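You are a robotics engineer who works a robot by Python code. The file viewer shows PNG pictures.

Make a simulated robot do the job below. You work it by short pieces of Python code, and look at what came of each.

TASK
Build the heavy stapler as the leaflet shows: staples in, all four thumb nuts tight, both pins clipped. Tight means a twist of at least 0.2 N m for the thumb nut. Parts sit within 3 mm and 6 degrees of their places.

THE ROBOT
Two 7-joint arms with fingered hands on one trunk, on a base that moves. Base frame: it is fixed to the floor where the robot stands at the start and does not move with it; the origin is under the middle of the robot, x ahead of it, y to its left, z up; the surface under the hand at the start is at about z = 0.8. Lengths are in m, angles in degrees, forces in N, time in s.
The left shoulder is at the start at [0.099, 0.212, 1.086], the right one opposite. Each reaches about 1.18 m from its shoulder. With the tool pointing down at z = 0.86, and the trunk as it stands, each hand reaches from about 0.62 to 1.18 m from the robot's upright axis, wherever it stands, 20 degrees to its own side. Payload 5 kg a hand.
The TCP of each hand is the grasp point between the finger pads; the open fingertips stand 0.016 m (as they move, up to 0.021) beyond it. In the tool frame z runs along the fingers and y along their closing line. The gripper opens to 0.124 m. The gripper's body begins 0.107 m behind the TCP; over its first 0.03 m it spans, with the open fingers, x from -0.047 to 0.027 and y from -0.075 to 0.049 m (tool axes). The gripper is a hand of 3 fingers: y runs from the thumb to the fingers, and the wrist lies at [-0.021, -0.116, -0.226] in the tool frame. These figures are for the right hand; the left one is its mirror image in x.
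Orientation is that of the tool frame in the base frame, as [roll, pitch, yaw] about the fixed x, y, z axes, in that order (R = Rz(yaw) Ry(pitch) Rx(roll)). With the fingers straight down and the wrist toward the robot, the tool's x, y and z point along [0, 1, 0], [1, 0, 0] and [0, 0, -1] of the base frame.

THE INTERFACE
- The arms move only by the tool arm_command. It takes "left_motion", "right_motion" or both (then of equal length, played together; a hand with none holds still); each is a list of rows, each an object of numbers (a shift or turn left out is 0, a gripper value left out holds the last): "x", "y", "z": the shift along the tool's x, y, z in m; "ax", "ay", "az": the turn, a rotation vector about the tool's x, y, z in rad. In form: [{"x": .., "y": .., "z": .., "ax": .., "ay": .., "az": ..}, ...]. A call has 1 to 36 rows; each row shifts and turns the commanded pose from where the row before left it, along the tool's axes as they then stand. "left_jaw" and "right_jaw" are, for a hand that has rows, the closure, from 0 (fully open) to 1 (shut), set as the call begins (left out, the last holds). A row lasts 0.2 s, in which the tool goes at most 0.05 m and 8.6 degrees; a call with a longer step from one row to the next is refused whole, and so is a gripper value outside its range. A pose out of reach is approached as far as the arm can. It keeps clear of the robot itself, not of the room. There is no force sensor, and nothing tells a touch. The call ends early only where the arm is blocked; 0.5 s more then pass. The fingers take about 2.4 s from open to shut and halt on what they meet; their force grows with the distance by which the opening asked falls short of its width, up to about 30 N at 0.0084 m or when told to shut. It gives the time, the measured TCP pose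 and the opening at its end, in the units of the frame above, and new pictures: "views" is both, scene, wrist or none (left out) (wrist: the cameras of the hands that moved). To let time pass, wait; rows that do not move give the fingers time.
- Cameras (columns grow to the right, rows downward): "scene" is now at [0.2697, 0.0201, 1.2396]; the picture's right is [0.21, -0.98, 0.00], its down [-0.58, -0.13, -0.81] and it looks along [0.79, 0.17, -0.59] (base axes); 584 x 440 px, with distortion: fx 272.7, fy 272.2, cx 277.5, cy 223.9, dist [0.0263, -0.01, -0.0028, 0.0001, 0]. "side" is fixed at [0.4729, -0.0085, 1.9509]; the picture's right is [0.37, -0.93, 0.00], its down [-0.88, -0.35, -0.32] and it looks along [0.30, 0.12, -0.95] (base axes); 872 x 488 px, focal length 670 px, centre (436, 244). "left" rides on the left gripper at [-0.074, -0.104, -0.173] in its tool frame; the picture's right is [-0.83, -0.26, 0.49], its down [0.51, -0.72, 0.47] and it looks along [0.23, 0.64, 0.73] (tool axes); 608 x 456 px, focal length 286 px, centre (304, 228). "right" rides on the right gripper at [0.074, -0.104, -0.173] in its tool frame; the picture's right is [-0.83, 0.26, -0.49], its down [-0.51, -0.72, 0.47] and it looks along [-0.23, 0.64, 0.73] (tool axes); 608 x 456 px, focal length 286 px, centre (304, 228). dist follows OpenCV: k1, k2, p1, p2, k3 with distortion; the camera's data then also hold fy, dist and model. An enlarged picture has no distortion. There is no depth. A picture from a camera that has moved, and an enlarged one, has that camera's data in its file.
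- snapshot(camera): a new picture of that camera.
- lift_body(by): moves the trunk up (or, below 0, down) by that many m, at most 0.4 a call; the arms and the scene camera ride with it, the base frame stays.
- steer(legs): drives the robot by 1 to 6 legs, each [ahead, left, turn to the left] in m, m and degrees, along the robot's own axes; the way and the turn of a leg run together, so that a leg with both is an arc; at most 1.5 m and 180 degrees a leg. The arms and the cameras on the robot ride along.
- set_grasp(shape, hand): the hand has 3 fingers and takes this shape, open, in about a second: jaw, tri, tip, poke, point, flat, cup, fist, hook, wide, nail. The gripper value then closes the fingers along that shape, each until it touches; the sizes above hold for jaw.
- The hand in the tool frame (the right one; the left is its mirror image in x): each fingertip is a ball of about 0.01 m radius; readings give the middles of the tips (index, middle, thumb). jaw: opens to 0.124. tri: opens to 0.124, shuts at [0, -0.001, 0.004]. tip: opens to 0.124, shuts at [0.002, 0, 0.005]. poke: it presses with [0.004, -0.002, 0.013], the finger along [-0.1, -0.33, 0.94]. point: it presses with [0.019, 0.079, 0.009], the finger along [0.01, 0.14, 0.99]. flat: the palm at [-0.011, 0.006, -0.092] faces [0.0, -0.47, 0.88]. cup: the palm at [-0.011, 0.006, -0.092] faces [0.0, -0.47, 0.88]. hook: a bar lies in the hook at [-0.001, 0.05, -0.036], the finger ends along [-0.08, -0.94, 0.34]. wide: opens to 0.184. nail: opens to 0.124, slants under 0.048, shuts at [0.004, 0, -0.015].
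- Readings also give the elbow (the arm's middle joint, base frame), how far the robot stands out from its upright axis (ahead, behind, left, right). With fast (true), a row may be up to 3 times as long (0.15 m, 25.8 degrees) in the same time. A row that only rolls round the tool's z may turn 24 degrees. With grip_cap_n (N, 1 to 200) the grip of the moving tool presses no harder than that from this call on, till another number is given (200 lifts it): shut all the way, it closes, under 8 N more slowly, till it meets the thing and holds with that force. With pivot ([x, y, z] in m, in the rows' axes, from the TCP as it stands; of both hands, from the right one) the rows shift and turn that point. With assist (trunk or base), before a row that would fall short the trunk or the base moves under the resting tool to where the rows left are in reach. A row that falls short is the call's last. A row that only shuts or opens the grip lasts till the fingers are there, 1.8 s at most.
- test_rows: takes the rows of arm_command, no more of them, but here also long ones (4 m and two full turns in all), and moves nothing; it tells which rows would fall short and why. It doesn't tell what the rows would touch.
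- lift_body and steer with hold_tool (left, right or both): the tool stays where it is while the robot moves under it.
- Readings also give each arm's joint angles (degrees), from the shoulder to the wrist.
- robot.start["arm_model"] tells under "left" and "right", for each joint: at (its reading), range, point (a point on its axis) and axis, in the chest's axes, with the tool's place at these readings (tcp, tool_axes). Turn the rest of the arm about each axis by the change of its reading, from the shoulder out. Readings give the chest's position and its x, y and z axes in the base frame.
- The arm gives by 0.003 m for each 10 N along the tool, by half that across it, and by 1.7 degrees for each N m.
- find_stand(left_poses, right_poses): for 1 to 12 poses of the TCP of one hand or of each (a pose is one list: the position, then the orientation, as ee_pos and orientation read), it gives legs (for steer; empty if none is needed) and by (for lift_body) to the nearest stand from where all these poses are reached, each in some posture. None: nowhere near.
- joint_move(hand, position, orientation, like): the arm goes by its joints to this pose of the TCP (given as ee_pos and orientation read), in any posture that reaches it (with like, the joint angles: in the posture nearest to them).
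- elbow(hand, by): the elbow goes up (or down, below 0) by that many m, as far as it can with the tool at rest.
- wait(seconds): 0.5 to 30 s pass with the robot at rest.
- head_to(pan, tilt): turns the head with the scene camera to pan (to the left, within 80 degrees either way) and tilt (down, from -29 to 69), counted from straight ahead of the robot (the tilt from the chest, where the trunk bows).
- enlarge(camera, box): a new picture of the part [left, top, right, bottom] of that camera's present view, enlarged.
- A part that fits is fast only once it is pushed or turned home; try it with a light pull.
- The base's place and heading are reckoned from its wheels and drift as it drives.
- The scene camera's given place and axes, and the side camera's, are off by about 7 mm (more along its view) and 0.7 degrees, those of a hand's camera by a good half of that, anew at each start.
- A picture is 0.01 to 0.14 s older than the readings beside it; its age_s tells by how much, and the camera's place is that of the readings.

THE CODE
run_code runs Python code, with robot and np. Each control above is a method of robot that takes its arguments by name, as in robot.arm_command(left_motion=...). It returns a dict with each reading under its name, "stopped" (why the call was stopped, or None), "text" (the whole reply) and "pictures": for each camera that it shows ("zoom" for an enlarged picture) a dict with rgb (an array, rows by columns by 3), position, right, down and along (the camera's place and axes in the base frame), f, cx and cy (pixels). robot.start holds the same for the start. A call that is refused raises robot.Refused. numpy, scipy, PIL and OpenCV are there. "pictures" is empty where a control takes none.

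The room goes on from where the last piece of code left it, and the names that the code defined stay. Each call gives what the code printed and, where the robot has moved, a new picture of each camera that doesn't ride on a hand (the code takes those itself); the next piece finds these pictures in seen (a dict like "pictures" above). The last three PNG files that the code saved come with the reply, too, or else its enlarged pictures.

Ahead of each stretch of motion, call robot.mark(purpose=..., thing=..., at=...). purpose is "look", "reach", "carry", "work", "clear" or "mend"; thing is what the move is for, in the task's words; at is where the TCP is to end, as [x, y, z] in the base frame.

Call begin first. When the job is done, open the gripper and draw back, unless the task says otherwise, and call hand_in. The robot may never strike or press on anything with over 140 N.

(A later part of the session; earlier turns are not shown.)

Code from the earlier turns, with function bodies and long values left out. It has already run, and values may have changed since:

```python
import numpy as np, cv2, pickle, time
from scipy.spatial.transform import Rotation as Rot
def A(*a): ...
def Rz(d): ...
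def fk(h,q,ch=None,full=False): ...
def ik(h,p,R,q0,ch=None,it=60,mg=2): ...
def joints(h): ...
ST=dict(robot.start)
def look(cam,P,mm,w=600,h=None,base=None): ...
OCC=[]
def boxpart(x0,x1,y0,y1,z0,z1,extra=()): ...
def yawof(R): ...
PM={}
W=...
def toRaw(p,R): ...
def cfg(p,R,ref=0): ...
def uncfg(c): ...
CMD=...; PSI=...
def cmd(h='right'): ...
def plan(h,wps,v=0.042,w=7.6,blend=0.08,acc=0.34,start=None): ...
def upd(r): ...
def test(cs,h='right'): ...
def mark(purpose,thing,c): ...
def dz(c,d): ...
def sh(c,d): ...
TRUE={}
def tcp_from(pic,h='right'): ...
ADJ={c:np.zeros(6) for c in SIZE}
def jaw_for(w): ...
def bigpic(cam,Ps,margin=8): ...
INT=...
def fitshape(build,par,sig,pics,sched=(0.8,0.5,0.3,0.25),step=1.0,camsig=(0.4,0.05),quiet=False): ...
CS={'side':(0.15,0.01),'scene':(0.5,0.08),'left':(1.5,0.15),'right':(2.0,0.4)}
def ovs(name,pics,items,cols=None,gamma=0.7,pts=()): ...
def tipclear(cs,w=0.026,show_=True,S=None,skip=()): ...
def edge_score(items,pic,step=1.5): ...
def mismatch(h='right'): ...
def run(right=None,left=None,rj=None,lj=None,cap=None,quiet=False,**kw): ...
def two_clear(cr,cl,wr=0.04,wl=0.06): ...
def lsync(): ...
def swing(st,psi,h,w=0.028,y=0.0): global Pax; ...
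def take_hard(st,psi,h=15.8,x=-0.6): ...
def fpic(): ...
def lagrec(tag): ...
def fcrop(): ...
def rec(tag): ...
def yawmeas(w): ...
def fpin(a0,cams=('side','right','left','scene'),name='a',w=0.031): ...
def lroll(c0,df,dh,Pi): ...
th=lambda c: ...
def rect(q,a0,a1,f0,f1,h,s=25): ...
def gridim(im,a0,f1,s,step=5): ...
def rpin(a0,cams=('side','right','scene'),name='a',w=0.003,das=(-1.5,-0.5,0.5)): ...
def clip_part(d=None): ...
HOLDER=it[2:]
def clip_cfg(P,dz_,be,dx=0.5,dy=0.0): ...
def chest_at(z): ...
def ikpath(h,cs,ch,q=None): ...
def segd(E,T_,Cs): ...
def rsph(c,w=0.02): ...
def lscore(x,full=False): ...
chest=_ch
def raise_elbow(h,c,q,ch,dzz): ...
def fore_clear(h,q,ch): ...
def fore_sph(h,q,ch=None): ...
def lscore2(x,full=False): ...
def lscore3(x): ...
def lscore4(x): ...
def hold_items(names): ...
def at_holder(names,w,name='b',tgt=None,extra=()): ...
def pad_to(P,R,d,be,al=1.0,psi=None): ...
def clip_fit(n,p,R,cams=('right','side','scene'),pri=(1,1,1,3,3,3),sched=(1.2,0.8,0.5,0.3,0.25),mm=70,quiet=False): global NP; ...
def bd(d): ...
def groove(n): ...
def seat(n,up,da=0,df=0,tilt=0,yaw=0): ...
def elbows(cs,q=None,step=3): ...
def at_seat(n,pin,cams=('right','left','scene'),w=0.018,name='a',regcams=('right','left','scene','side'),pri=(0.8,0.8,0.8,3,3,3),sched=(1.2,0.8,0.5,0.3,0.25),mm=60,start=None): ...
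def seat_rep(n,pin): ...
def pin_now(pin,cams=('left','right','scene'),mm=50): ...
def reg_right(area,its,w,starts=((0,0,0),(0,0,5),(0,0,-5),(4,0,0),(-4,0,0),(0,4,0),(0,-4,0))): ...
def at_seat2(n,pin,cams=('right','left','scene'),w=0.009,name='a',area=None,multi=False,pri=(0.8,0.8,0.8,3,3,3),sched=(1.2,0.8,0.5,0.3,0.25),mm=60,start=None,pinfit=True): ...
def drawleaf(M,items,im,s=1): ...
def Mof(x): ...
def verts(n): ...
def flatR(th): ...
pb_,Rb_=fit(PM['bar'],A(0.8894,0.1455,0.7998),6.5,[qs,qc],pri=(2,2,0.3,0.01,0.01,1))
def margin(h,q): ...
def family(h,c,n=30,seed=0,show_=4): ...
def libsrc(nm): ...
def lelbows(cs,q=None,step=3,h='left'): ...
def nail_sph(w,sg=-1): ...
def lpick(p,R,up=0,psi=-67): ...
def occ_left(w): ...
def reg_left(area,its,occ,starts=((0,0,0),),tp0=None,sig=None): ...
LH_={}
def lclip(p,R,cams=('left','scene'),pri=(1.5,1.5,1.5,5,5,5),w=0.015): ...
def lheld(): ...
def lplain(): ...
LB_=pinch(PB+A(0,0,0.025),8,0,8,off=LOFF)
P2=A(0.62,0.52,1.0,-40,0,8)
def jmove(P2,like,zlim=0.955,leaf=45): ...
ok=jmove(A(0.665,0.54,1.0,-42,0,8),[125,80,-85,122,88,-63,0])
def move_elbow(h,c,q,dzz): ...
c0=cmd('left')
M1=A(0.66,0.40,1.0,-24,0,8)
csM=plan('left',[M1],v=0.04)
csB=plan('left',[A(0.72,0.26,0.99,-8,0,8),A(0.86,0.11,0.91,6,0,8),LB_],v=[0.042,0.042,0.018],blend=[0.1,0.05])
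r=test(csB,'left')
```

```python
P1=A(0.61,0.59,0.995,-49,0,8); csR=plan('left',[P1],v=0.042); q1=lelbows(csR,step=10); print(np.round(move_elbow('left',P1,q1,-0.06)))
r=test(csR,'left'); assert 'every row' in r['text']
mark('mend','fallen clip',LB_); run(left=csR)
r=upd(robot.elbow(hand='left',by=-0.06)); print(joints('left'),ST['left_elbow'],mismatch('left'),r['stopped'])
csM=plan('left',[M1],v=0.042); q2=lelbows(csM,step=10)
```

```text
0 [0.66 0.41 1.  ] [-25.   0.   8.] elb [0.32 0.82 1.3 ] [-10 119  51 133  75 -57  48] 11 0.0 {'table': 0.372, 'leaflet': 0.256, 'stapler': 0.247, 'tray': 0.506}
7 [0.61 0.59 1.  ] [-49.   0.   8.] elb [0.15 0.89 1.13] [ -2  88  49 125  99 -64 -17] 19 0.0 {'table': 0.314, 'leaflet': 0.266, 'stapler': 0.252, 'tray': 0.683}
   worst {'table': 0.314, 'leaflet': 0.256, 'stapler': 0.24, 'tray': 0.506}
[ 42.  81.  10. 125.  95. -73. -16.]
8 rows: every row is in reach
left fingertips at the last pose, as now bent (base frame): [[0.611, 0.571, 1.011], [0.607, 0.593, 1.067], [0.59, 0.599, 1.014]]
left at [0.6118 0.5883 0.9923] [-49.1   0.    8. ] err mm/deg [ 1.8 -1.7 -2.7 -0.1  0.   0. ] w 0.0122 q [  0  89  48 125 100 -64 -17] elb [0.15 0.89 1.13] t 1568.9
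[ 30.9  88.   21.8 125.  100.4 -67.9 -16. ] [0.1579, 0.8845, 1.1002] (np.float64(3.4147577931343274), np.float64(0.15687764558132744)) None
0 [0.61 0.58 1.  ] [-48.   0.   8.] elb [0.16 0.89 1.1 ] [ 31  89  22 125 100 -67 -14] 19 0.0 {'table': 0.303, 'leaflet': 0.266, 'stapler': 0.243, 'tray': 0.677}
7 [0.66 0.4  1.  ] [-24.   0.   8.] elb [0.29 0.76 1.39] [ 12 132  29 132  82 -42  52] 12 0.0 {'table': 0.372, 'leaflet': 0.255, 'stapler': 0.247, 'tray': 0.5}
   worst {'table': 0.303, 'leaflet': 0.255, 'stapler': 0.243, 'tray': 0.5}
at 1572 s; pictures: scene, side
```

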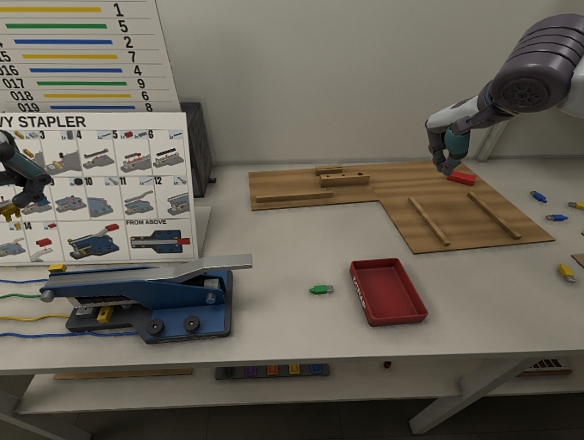

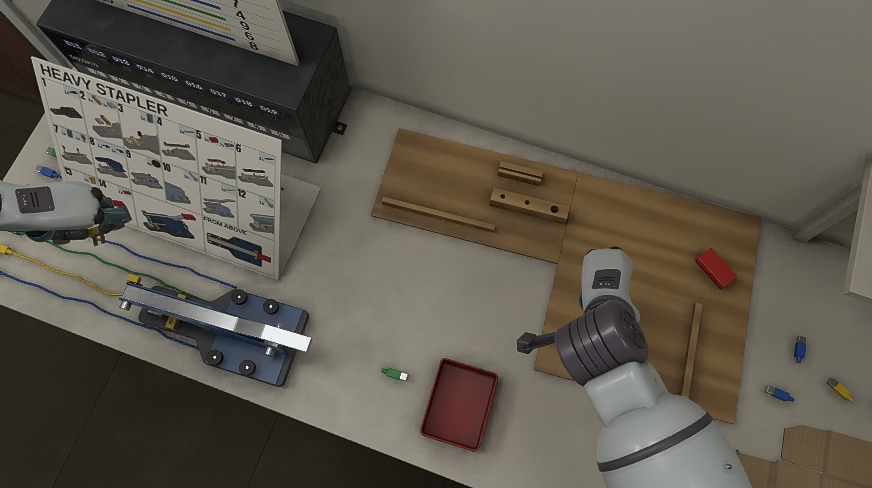

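```python
print(ST['chest_position'] if 'chest_position' in ST else chest()[0])
r=upd(robot.elbow(hand='left',by=-0.12)); print(joints('left'),ST['left_elbow'],mismatch('left'),mismatch('right'),r['stopped'],chest()[0])
csM=plan('left',[M1],v=0.042); q2=lelbows(csM,step=3); print(np.round(move_elbow('left',M1,q2,0.22)))
lplain(); p,R=lclip(*lheld(),cams=('left',),pri=(1,1,1,5,5,5))
```

```text
[0.1125 0.1981 1.1138]
[ 30.9  88.   21.8 125.  100.4 -67.9 -16. ] [0.1579, 0.8845, 1.1002] (np.float64(3.5395580240010696), np.float64(0.15687764558132744)) (np.float64(6.473942790290034), np.float64(0.14926300474519374)) None [0.1126 0.1981 1.1138]
0 [0.61 0.58 1.  ] [-48.   0.   8.] elb [0.16 0.89 1.1 ] [ 31  89  22 125 100 -67 -14] 19 0.0 {'table': 0.303, 'leaflet': 0.266, 'stapler': 0.243, 'tray': 0.677}
3 [0.64 0.49 1.  ] [-36.   0.   8.] elb [0.21 0.85 1.28] [ 21 112  21 131  94 -46  15] 13 0.0 {'table': 0.368, 'leaflet': 0.263, 'stapler': 0.245, 'tray': 0.589}
6 [0.66 0.41 1.  ] [-25.   0.   8.] elb [0.28 0.76 1.39] [ 12 131  29 132  83 -42  49] 12 0.0 {'table': 0.372, 'leaflet': 0.256, 'stapler': 0.247, 'tray': 0.506}
7 [0.66 0.4  1.  ] [-24.   0.   8.] elb [0.29 0.76 1.39] [ 12 132  29 132  82 -42  52] 12 0.0 {'table': 0.372, 'leaflet': 0.255, 'stapler': 0.247, 'tray': 0.5}
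   worst {'table': 0.303, 'leaflet': 0.255, 'stapler': 0.243, 'tray': 0.5}
[ 20. 147.  15. 132.  85. -25.  55.]
   clip in left tool [-3.97 -2.1  -0.96] [-8.2 -7.3  1.9] w 0.0122 [291]
at 1573 s; pictures: scene, side, 13740_zoom.png
```

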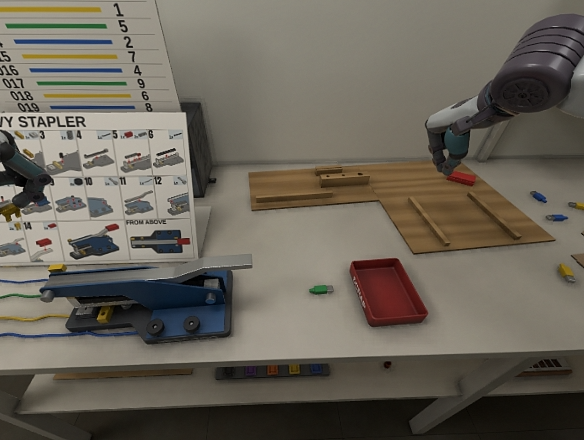

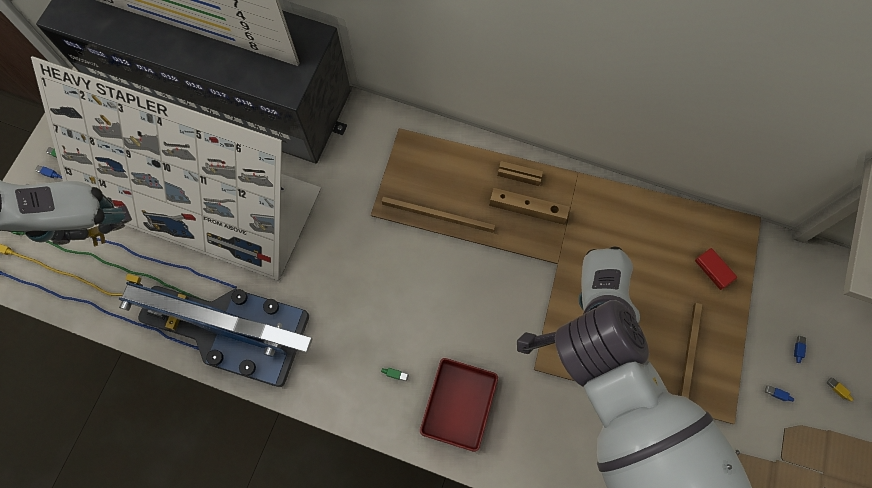

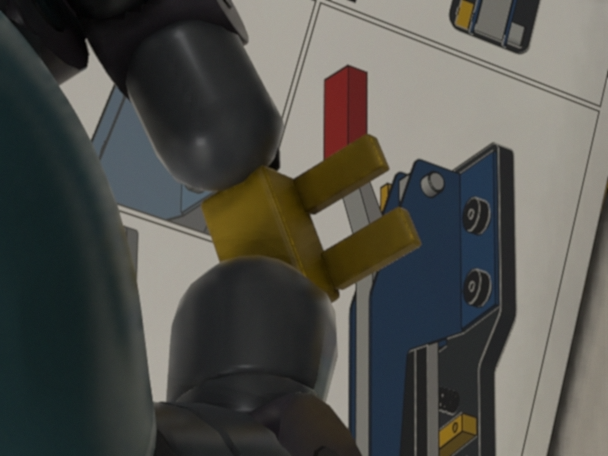

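```python
print(r['text'][:500])
c0=cmd('left'); q0=joints('left'); res=[]
def endq(cs,q):
    for c in cs: q,e=ik('left',*uncfg(c),q)
    return q
for dy in (0,0.03,0.06):
  for z in (0.995,0.96):
    for al in (0,20,35):
      for ps in (-49,-30,-70):
        w1=A(0.61,0.59+dy,z,ps,al,8); w2=A(0.635,0.50,max(z,0.975),-36,al,8)
        cs=plan('left',[w1,w2,M1],v=0.042,blend=0.03); out=[]
        for dq in (0,-12):
            q=q0+A(dq,0,-dq,0,0,0,0); out.append(endq(cs,q))
        res.append((max(o[1] for o in out),out[0][1],len(cs),dy,z,al,ps,np.round(out[0])))
res.sort(key=lambda t:(t[0]>80,t[1]>80,t[2]))
for t in res[:14]: print(np.round(t[:7],2),t[7])
```

```text
t: 1573.2
left_ee_pos: [0.607, 0.5886, 0.9967]
left_orientation: [-179.9, -8.0, 41.0]
left_gripper_width: 0.0122
left_shape: nail
left_fingertips: [[-0.0059, 0.0155, -0.0144], [0.013, -0.0044, -0.0683], [-0.0032, -0.0196, -0.0159]]
left_joint angles: [30.9, 88.0, 21.8, 125.0, 100.4, -67.9, -16.0]
left_elbow: [0.1579, 0.8845, 1.1002]
right_ee_pos: [0.8029, -0.1694, 0.9513]
right_orientation: [-180.0, 19.8, 103.0]
right_gripper_width: 0.0
right_shape: tip
right_fingertips: [[0.0028, 0.0078, 0.0054
[ 52.14  50.7   15.     0.     1.    35.   -30.  ] [  94.   51.  -33.  132.   63. -103.   33.]
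[ 51.79  50.2   15.     0.     0.96  35.   -49.  ] [  93.   50.  -32.  132.   63. -104.   32.]
[ 51.7   49.67  15.     0.     0.96  35.   -30.  ] [  93.   50.  -31.  132.   63. -104.   32.]
[ 51.62  49.94  15.     0.03   0.96  35.   -49.  ] [  93.   50.  -32.  132.   63. -104.   32.]
[ 52.13  50.3   16.     0.03   1.    35.   -30.  ] [  93.   50.  -32.  132.   63. -103.   32.]
[ 51.49  49.23  16.     0.03   0.96  35.   -30.  ] [  92.   49.  -31.  132.   63. -105.   32.]
[ 51.89  50.01  16.     0.06   1.    35.   -30.  ] [  93.   50.  -32.  132.   63. -104.   32.]
[ 51.81  49.65  16.     0.06   0.96  35.   -49.  ] [  93.   50.  -31.  132.   63. -104.   32.]
[ 51.32  48.73  16.     0.06   0.96  35.   -30.  ] [  92.   49.  -30.  132.   62. -105.   32.]
[130.44  51.59  11.     0.     0.96  20.   -49.  ] [  95.   52.  -34.  132.   64. -102.   33.]
[130.43  51.63  12.     0.     1.    20.   -30.  ] [  95.   52.  -34.  132.   64. -102.   33.]
[131.48  51.66  12.     0.     0.96  20.   -30.  ] [  95.   52.  -34.  132.   64. -102.   33.]
[129.8   51.75  12.     0.03   1.    20.   -49.  ] [  95.   52.  -34.  132.   64. -102.   33.]
[130.86  51.76  12.     0.03   1.    20.   -30.  ] [  95.   52.  -34.  132.   64. -102.   33.]
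at 1573 s; pictures: none, as the robot has not moved
```

```python
M1=A(0.655,0.42,0.995,-26,14,8)
csM=plan('left',[A(0.61,0.595,0.965,-42,32,8),A(0.635,0.50,0.98,-34,30,8),M1],v=0.042,blend=0.03); q2=lelbows(csM,step=3)
bb=tipclear(csM,0,show_=False,S=nail_sph(0.016)); print({k:v for k,v in bb.items() if v[0]<80}); r=test(csM,'left'); assert 'every row' in r['text'] and q2[1]<70
run(left=csM); print(chest()[0])
if joints('left')[1]<75:
    r=upd(robot.elbow(hand='left',by=0.24)); print(joints('left'),ST['left_elbow'],mismatch('left'),r['stopped'],chest()[0])
csB=plan('left',[A(0.72,0.26,0.99,-8,4,8),A(0.86,0.11,0.91,6,0,8),LB_],v=[0.042,0.042,0.018],blend=[0.1,0.05]); lelbows(csB,step=4); r=test(csB,'left')
```

```text
0 [0.61 0.59 0.99] [-49.   1.   8.] elb [0.16 0.89 1.08] [ 31  86  23 125 100 -69 -16] 19 0.0 {'table': 0.289, 'leaflet': 0.267, 'stapler': 0.239, 'tray': 0.685}
3 [0.61 0.59 0.98] [-45.  18.   8.] elb [0.14 0.85 0.91] [ 29  64  33 129  92 -71 -18] 15 0.0 {'table': 0.198, 'leaflet': 0.277, 'stapler': 0.198, 'tray': 0.692}
6 [0.62 0.54 0.97] [-38.  31.   8.] elb [0.13 0.81 0.83] [ 28  54  31 137  78 -61  -8] 7 0.0 {'table': 0.157, 'leaflet': 0.279, 'stapler': 0.155, 'tray': 0.633}
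9 [0.65 0.44 0.99] [-28.  18.   8.] elb [0.28 0.84 0.95] [ 69  65 -15 141  59 -75  28] 3 0.0 {'table': 0.145, 'leaflet': 0.28, 'stapler': 0.131, 'tray': 0.53}
11 [0.66 0.42 1.  ] [-26.  14.   8.] elb [0.33 0.81 0.94] [ 79  59 -22 139  58 -86  30] 5 0.0 {'table': 0.102, 'leaflet': 0.262, 'stapler': 0.108, 'tray': 0.512}
   worst {'table': 0.102, 'leaflet': 0.262, 'stapler': 0.108, 'tray': 0.512}
{'plates': (59.6, 'th ip', 6), 'pin1': (60.4, 'th ip', 6), 'lever': (64.0, 'th ip', 6)}
12 rows: every row is in reach
left fingertips at the last pose, as now bent (base frame): [[0.659, 0.406, 1.014], [0.635, 0.43, 1.064], [0.629, 0.423, 1.008]]
left at [0.6563 0.4173 0.9937] [-26.1  14.6   8.2] err mm/deg [ 1.3 -2.7 -1.3 -0.1  0.6  0.2] w 0.0122 q [ 77  55 -19 140  56 -89  28] elb [0.34 0.79 0.92] t 1576.5
[0.1125 0.1983 1.1139]
[138.8  75.5 -95.  139.6  57.9 -59.5  46.9] [0.2713, 0.8654, 1.1593] (np.float64(3.230305569069826), np.float64(0.60322650483362)) None [0.1092 0.1972 1.1294]
0 [0.66 0.41 0.99] [-25.  14.   8.] elb [0.28 0.86 1.16] [139  74 -95 139  58 -61  48] 5 0.0 {'table': 0.301, 'leaflet': 0.275, 'stapler': 0.193, 'tray': 0.506}
4 [0.71 0.29 0.99] [-12.   6.   8.] elb [0.46 0.74 1.2 ] [139  48 -95 129  58 -81  71] 15 0.0 {'table': 0.324, 'leaflet': 0.231, 'stapler': 0.203, 'tray': 0.395}
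8 [0.8  0.17 0.94] [0. 2. 8.] elb [0.56 0.59 1.2 ] [135  26 -97 106  59 -86  80] 29 0.0 {'table': 0.302, 'leaflet': 0.145, 'stapler': 0.181, 'tray': 0.29}
12 [0.87 0.11 0.89] [6. 0. 8.] elb [0.6  0.49 1.16] [130  15 -99  89  58 -85  81] 30 0.0 {'table': 0.257, 'leaflet': 0.106, 'stapler': 0.152, 'tray': 0.24}
16 [0.89 0.09 0.84] [8. 0. 8.] elb [0.6  0.47 1.13] [ 127   11 -100   82   56  -82   82] 33 0.0 {'table': 0.211, 'leaflet': 0.091, 'stapler': 0.121, 'tray': 0.204}
   worst {'table': 0.211, 'leaflet': 0.091, 'stapler': 0.121, 'tray': 0.204}
17 rows: every row is in reach
left fingertips at the last pose, as now bent (base frame): [[0.907, 0.087, 0.854], [0.887, 0.095, 0.911], [0.872, 0.084, 0.857]]
at 1580 s; pictures: scene, side
```

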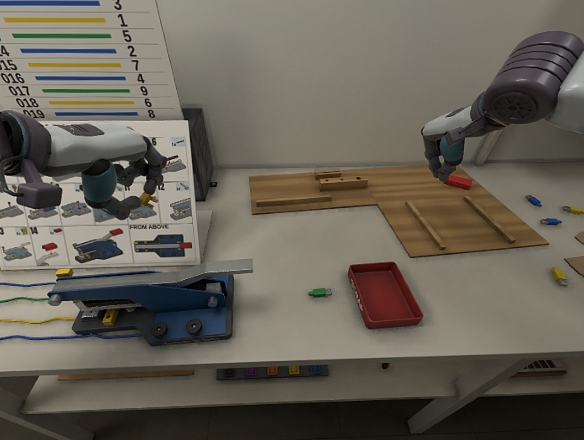

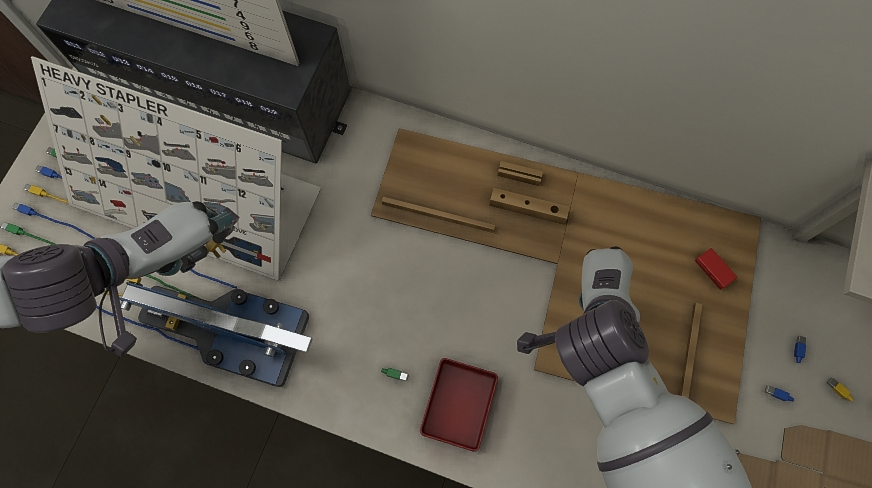

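```python
lplain(); p,R=lclip(*lheld(),cams=('left',),pri=(1,1,1,5,5,5))
PB=pb_+Rb_@A(0,-0.042,0.016)
def ltool_for(p,R): tR=R@LH_['R'].T; return cfg(p-tR@LH_['p'],tR,10)
def on_bar(up,th=104): R=flatR(th); return PB+A(0,0,up)-R@A(-5,0,-7.5)*1e-3,R
LB_=ltool_for(*on_bar(0.02)); print(PB,LB_)
csB=plan('left',[A(0.72,0.27,0.99,-8,6,8),sh(LB_,A(-0.03,0.02,0.07)),LB_],v=[0.042,0.042,0.018],blend=[0.1,0.05]); lelbows(csB,step=6); r=test(csB,'left')
bb=tipclear(csB,0,show_=False,S=nail_sph(0.016)); tc=two_clear([cmd()],csB,0.02,0.03); print({k:v for k,v in bb.items() if v[0]<80},tc)
assert 'every row' in r['text'] and tc[0]>0.04 and bb['leaflet'][0]>25
mark('mend','fallen clip',dz(LB_,-0.02)); run(left=csB)
lplain(); OCC.clear(); ovs('a',[look(c,PB+A(0,0,0.01),110,480,480) for c in('left','scene','side','right')],[(PM['clip'],*lheld()),(PM['bar'],pb_,Rb_)],cols=4)
```

```text
clip in left tool [-4.18 -1.96 -0.86] [-8.7 -7.   2.7] w 0.0118 [305]
[0.8927 0.1028 0.8165] [ 0.8929  0.1089  0.8409 17.2772 -8.5484  7.3044]
0 [0.66 0.41 0.99] [-25.  14.   8.] elb [0.29 0.86 1.16] [139  74 -95 139  58 -61  48] 5 0.0 {'table': 0.301, 'leaflet': 0.275, 'stapler': 0.193, 'tray': 0.505}
6 [0.77 0.22 0.96] [0. 1. 8.] elb [0.53 0.64 1.21] [137  34 -96 115  61 -88  80] 27 0.0 {'table': 0.314, 'leaflet': 0.17, 'stapler': 0.197, 'tray': 0.332}
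12 [0.88 0.12 0.88] [17. -9.  7.] elb [0.6  0.48 1.15] [129  13 -97  81  67 -89  83] 26 0.0 {'table': 0.257, 'leaflet': 0.088, 'stapler': 0.155, 'tray': 0.264}
15 [0.89 0.11 0.84] [17. -9.  7.] elb [0.6  0.46 1.13] [127  11 -98  76  65 -86  83] 29 0.0 {'table': 0.225, 'leaflet': 0.08, 'stapler': 0.134, 'tray': 0.239}
   worst {'table': 0.225, 'leaflet': 0.08, 'stapler': 0.134, 'tray': 0.239}
16 rows: every row is in reach
left fingertips at the last pose, as now bent (base frame): [[0.909, 0.105, 0.854], [0.895, 0.113, 0.912], [0.875, 0.097, 0.861]]
{'leaflet': (64.4, 'ix dip', 2), 'pinholder': (34.9, 'ix dip', 15), 'clips': (74.5, 'ix pip', 15)} (0.08, 'ix mcp', 'camera', 15)
left at [0.8941 0.1069 0.8412] [17.2 -8.4  7.2] err mm/deg [ 1.3 -2.   0.3 -0.1  0.1 -0.1] w 0.0118 q [126  10 -98  76  64 -86  82] elb [0.6  0.46 1.13] t 1584.0
at 1584 s; pictures: scene, side, a.png
```

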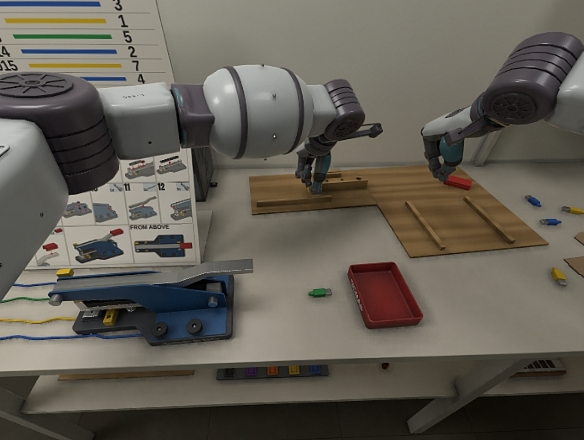

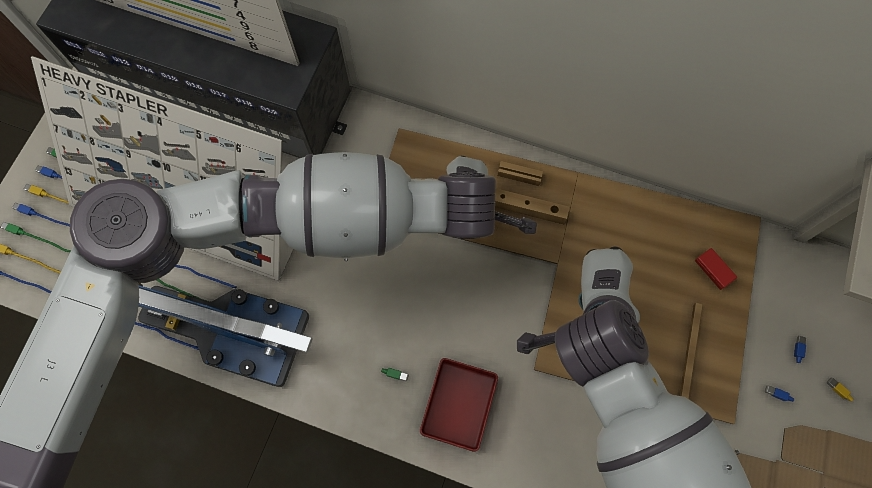

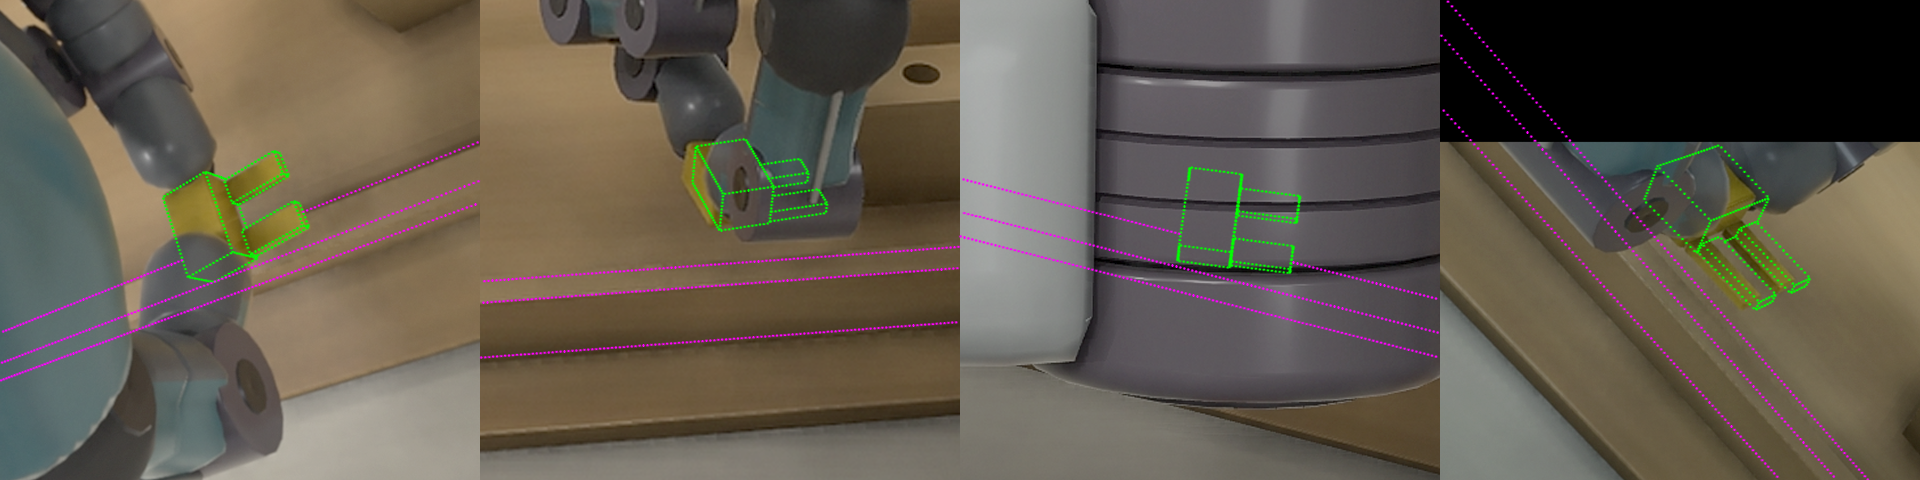

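```python
print([(np.round(np.vstack(pt.L).min(0),1),np.round(np.vstack(pt.L).max(0),1),np.round(p_,4),round(yawof(R_),1)) for pt,p_,R_ in HOLDER])
BI=[(PM['bar'],pb_,Rb_)]+list(HOLDER)
areaB=[pb_+Rb_@A(x,y,z) for x in(-0.03,0.16) for y in(-0.16,0.11) for z in(0,0.03)]
def reg_cam(c,area,its,starts=(None,)):
    q=bigpic(c,area); a0=q.adj.copy(); best=None
    for s in starts:
        q.adj=a0.copy() if s is None else np.r_[np.asarray(s)*1e-3,0,0,0]
        try: o,ad=fitshape(lambda d:its,{},{},[q],sched=(3,2,1.2,0.7,0.4,0.25),step=1.0,camsig=[CS[c] if c!='scene' else (1.5,0.15)],quiet=True)
        except Exception as e: continue
        q.adj=ad[0]; sc=edge_score(its,q)
        if best is None or sc[0]>best[0][0]: best=(sc,ad[0])
    q.adj=best[1]; ADJ[c]=best[1].copy(); print('  ',c,best[0],np.round(np.r_[best[1][:3]*1e3,np.degrees(best[1][3:])],2)); return q
q1=reg_left(areaB,BI,lambda:occ_left(0.015),starts=((0,0,0),(-3,0,0),(3,0,0),(0,0,3),(0,0,-3),(0,3,0),(-3,3,3)))
q2=reg_cam('scene',areaB,BI,starts=(None,(0,0,0))); q3=reg_cam('right',areaB,BI,starts=(None,(0,0,0),(4,0,0),(-4,0,0),(0,4,0),(0,-4,0)))
p,R=lclip(*lheld(),cams=('left','scene','right'),pri=(1,1,1,4,4,4))
def bar_rep(p,R): print('   rest point - bar top',np.round((p+R@A(-5,0,-7.5)*1e-3-PB)@Rb_*1e3,2),'tilt',np.round(np.degrees(R[2,1:]),1),'head az',round(np.degrees(np.arctan2(R[1,2],R[0,2])),1))
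bar_rep(p,R)
ovs('a',[look(c,PB+A(0,0,0.012),80,640,560) for c in('left','scene','right')]+[q.around(PB+A(0.04,-0.03,0.01),260,640,560) for q in(q1,q2,q3)],[(PM['clip'],p,R)]+BI,cols=3)
```

```text
[(array([-10.8, -79.9,   0. ]), array([-5. ,  0. , 20.7]), array([1.0157, 0.0728, 0.7998]), np.float64(6.5)), (array([ -0.8, -79.9,   0. ]), array([10.8,  0. , 20.7]), array([1.0157, 0.0728, 0.7998]), np.float64(6.5)), (array([ -12., -135.,    0.]), array([12.,  0., 30.]), array([0.955 , 0.0664, 0.7998]), np.float64(6.4))]
   left (np.float32(541.01587), np.int64(843)) true-cmd [ 2.9 -3.1  0.5 -0.2 -0.1  0. ]
   scene (np.float32(398.9489), np.int64(871)) [ 0.45  0.08  0.64  0.01  0.01 -0.07]
   right (np.float32(583.48035), np.int64(1146)) [-0.92 -3.2   0.14 -0.31 -0.05  0.04]
   clip in left tool [-3.85 -1.92 -0.46] [-7.6 -4.3  2. ] w 0.0118 [308, 57, 205]
   rest point - bar top [ 2.3  -2.84 20.07] tilt [-1.2  2.7] head az 104.4
at 1584 s; pictures: a.png
```

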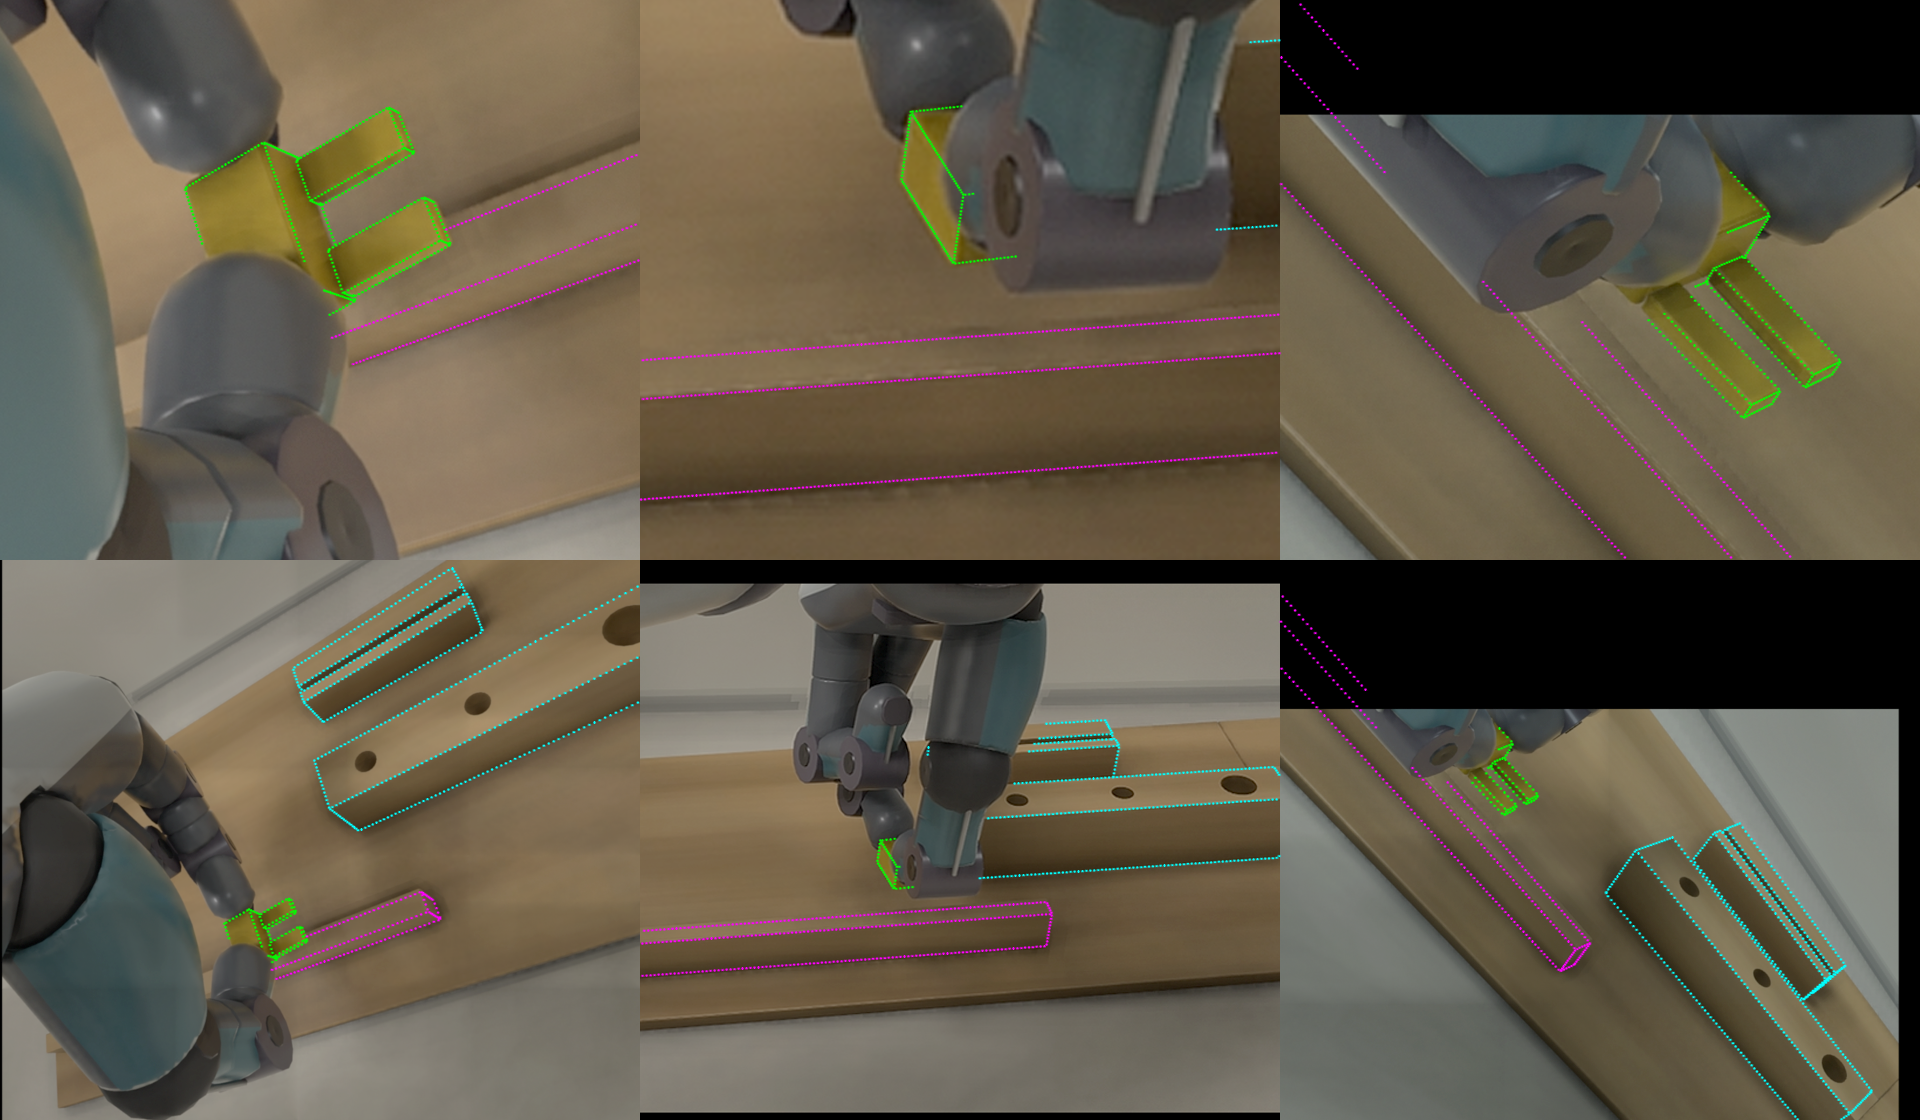

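```python
def bbuild(d): return [(boxpart(d['x0'],d['x1'],d['y0'],105,d['z0'],d['h']),pb_,Rz(yawof(Rb_)+d['yaw']))]+list(HOLDER)
occ_left(0.015); OCC.append((p+R@A(0,0,-0.015),0.014))
o,ad=fitshape(bbuild,dict(x0=-4,x1=5,y0=-105,z0=-0.7,h=16,yaw=0),dict(x0=1.5,x1=1.5,y0=2,z0=0.5,h=1,yaw=0.3),[q1,q2,q3],sched=(1.5,1,0.6,0.35,0.25),camsig=[(0.7,0.1)]*3); print(o)
for q,a_ in zip((q1,q2,q3),ad): q.adj=a_; ADJ[q.cam]=a_.copy()
TRUE['left']=tcp_from(q1,'left')
Rb_=Rz(yawof(Rb_)+o['yaw']); pb_=pb_+Rb_@A((o['x0']+o['x1'])/2,0,o['z0'])*1e-3; hw=(o['x1']-o['x0'])/2; BH=o['h']-o['z0']; PM['bar']=boxpart(-hw,hw,o['y0'],105,0,BH); W['bar']=(pb_,Rb_); PB=pb_+Rb_@A(0,-0.044,BH*1e-3); BI=[(PM['bar'],pb_,Rb_)]+list(HOLDER)
p,R=lclip(*lheld(),cams=('left','scene','right'),pri=(1,1,1,4,4,4)); bar_rep(p,R); print(hw,BH,PB)
ovs('a',[look(c,PB+A(0,-0.02,0.005),100,640,560) for c in('left','scene','right')],[(PM['clip'],p,R)]+BI,cols=3,gamma=0.9)
```

```text
n 3377 inl 0.91 {'x0': '-3.86~0.15', 'x1': '5.71~0.15', 'y0': '-104.68~0.12', 'z0': '-0.77~0.17', 'h': '16.76~0.15', 'yaw': '-0.17~0.06'}
  cams [[-0.04, -0.11, 0.4, 0.01, 0.0, 0.08], [0.05, -0.66, 0.49, -0.0, -0.02, 0.14], [0.34, 0.35, -0.46, 0.03, 0.01, -0.07]]
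{'x0': np.float64(-3.8616316042385055), 'x1': np.float64(5.713536397249621), 'y0': np.float64(-104.67723944730768), 'z0': np.float64(-0.7655372662799894), 'h': np.float64(16.758327060437384), 'yaw': np.float64(-0.16779510575734846)}
   clip in left tool [-3.94 -1.98 -0.57] [-7.5 -2.3  1.1] w 0.0118 [308, 104, 217]
   rest point - bar top [ 1.8  -0.58 19.15] tilt [-1.3  4.8] head az 105.0
4.787584000744063 17.523864326717373 [0.8937 0.1009 0.8173]
at 1584 s; pictures: a.png
```

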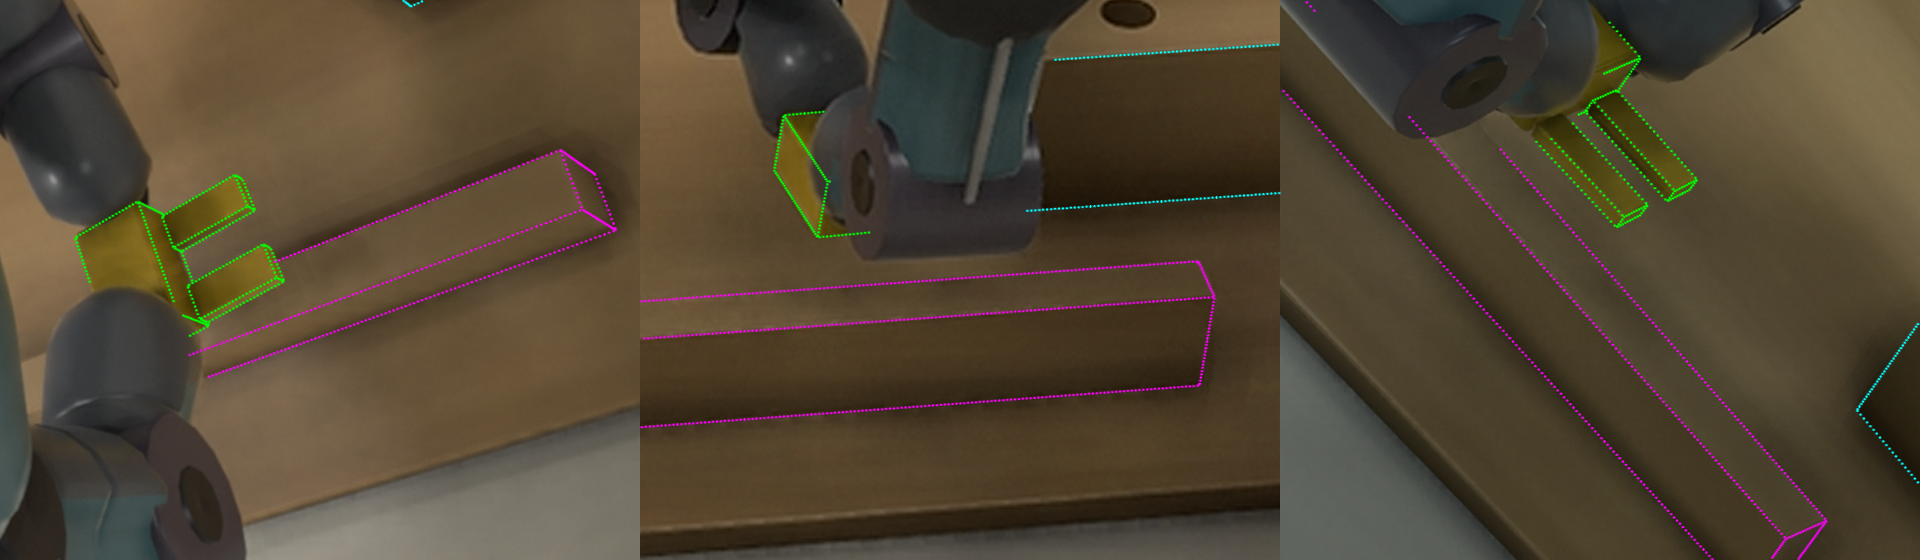

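```python
lsync(); t1=ltool_for(*on_bar(0.010)); t2=ltool_for(*on_bar(0.002)); print(t2)
run(left=plan('left',[t1,t2],v=[0.006,0.004],w=2.5,blend=0.003))
def at_bar_l(w=0.015):
    global p,R
    reg_left(areaB,BI,lambda:occ_left(w),starts=((0,0,0),(1.5,-1,0),(-2,0,0),(0,0,2),(0,0,-2)))
    reg_cam('scene',areaB,BI); reg_cam('right',areaB,BI)
    p,R=lclip(*lheld(),cams=('left','scene','right'),pri=(1,1,1,4,4,4),w=w); bar_rep(p,R)
    ovs('a',[look(c,PB+A(0,-0.005,0.005),70,640,560) for c in('left','scene','right')],[(PM['clip'],p,R)]+BI,cols=3,gamma=0.8)
at_bar_l()
```

```text
[ 0.8941  0.1067  0.8236 15.2729 -7.4709  2.4317]
left at [0.8931 0.1068 0.8225] [15.3 -7.2  2.3] err mm/deg [-1.1  0.2 -1.1  0.   0.3 -0.1] w 0.0118 q [124  13 -97  80  61 -82  85] elb [0.6  0.48 1.12] t 1585.4
   left (np.float32(597.2393), np.int64(823)) true-cmd [ 0.  -0.7 -1.   0.   0.  -0. ]
   scene (np.float32(575.5538), np.int64(843)) [ 0.45 -1.2   1.36 -0.05  0.01  0.03]
   right (np.float32(624.17285), np.int64(1103)) [ 0.18 -2.35 -0.11 -0.24 -0.13 -0.03]
   clip in left tool [-3.95 -1.98 -0.5 ] [-7.5 -3.4  1.6] w 0.0118 [305, 83, 257]
   rest point - bar top [-0.05 -0.76  0.93] tilt [-0.  -1.1] head az 103.6
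at 1585 s; pictures: scene, side, a.png
```

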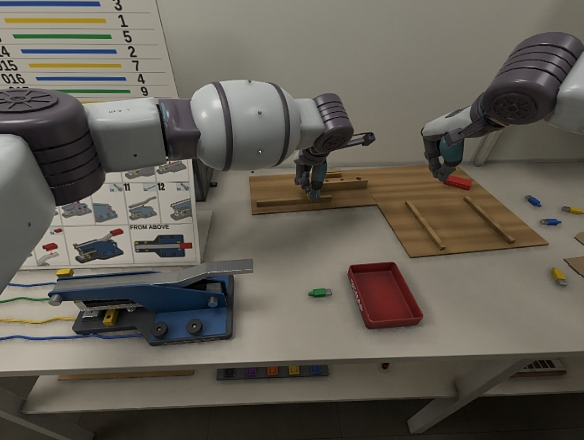

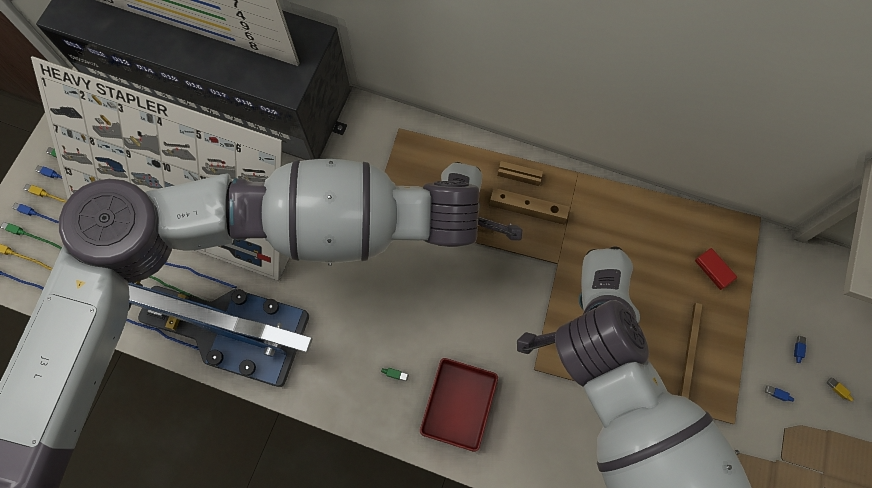

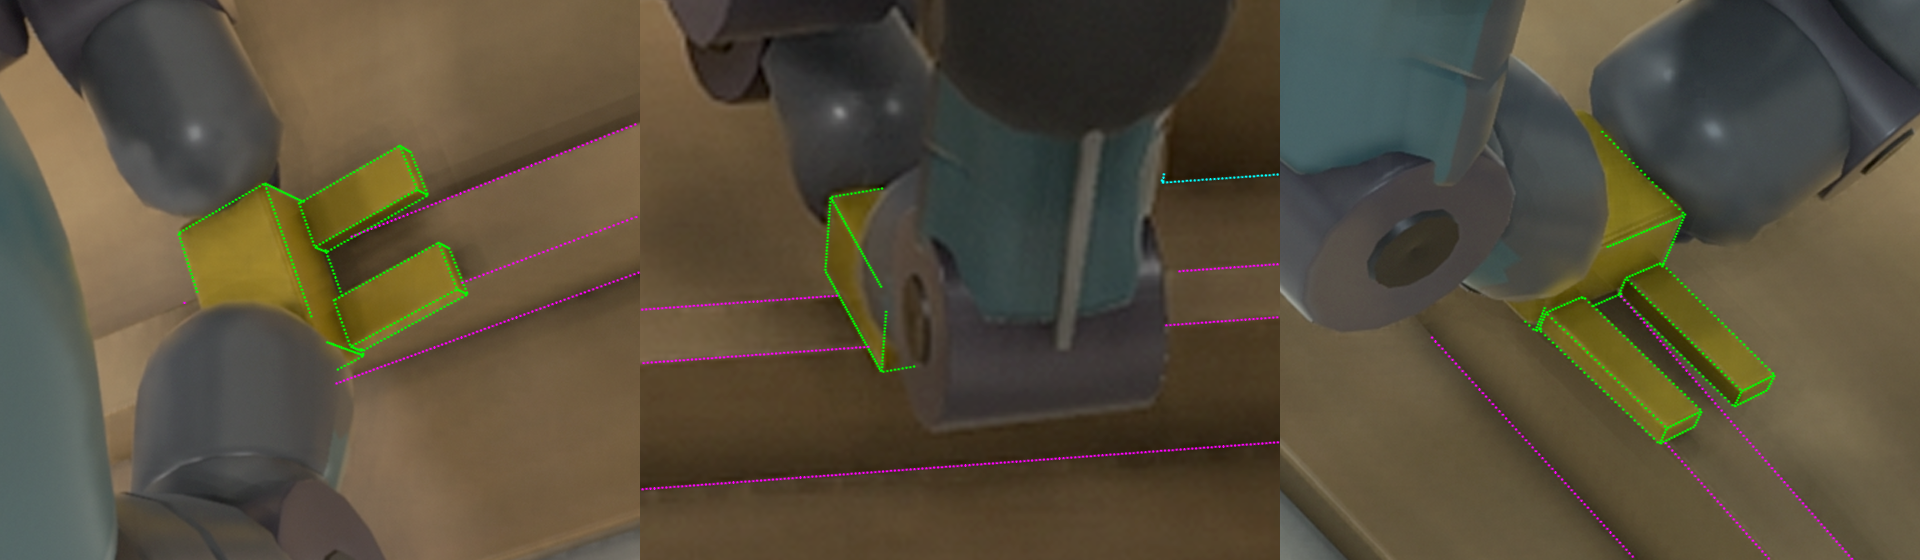

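```python
c1=dz(cmd('left'),-0.0013); run(left=[c1,c1]); 
mark('clear','fallen clip',dz(c1,0.02)); run(left=[c1],lj=jaw_for(0.032)); at_bar_l(0.032)
```

```text
left at [0.8931 0.1067 0.8221] [15.3 -7.2  2.3] err mm/deg [-1.1  0.1 -0.2  0.   0.3 -0.1] w 0.0119 q [124  13 -97  80  61 -82  85] elb [0.6  0.49 1.11] t 1585.9
left at [0.8922 0.1068 0.8217] [15.3 -7.2  2.3] err mm/deg [-2.   0.2 -0.6  0.   0.3 -0.1] w 0.0325 q [124  13 -97  80  61 -82  85] elb [0.6  0.49 1.11] t 1587.3
   left (np.float32(615.25854), np.int64(848)) true-cmd [ 0.  -0.7 -0.8  0.   0.  -0. ]
   scene (np.float32(563.7458), np.int64(822)) [ 0.18 -1.52  1.41 -0.06  0.02  0.05]
   right (np.float32(633.0412), np.int64(1093)) [ 0.42 -2.13 -0.03 -0.21 -0.17 -0.03]
   clip in left tool [-3.91 -2.03 -1.24] [-7.3 -2.8  1.4] w 0.0325 [338, 95, 309]
   rest point - bar top [-0.04 -0.77  0.59] tilt [-0.2 -0.5] head az 103.7
at 1587 s; pictures: scene, side, a.png
```

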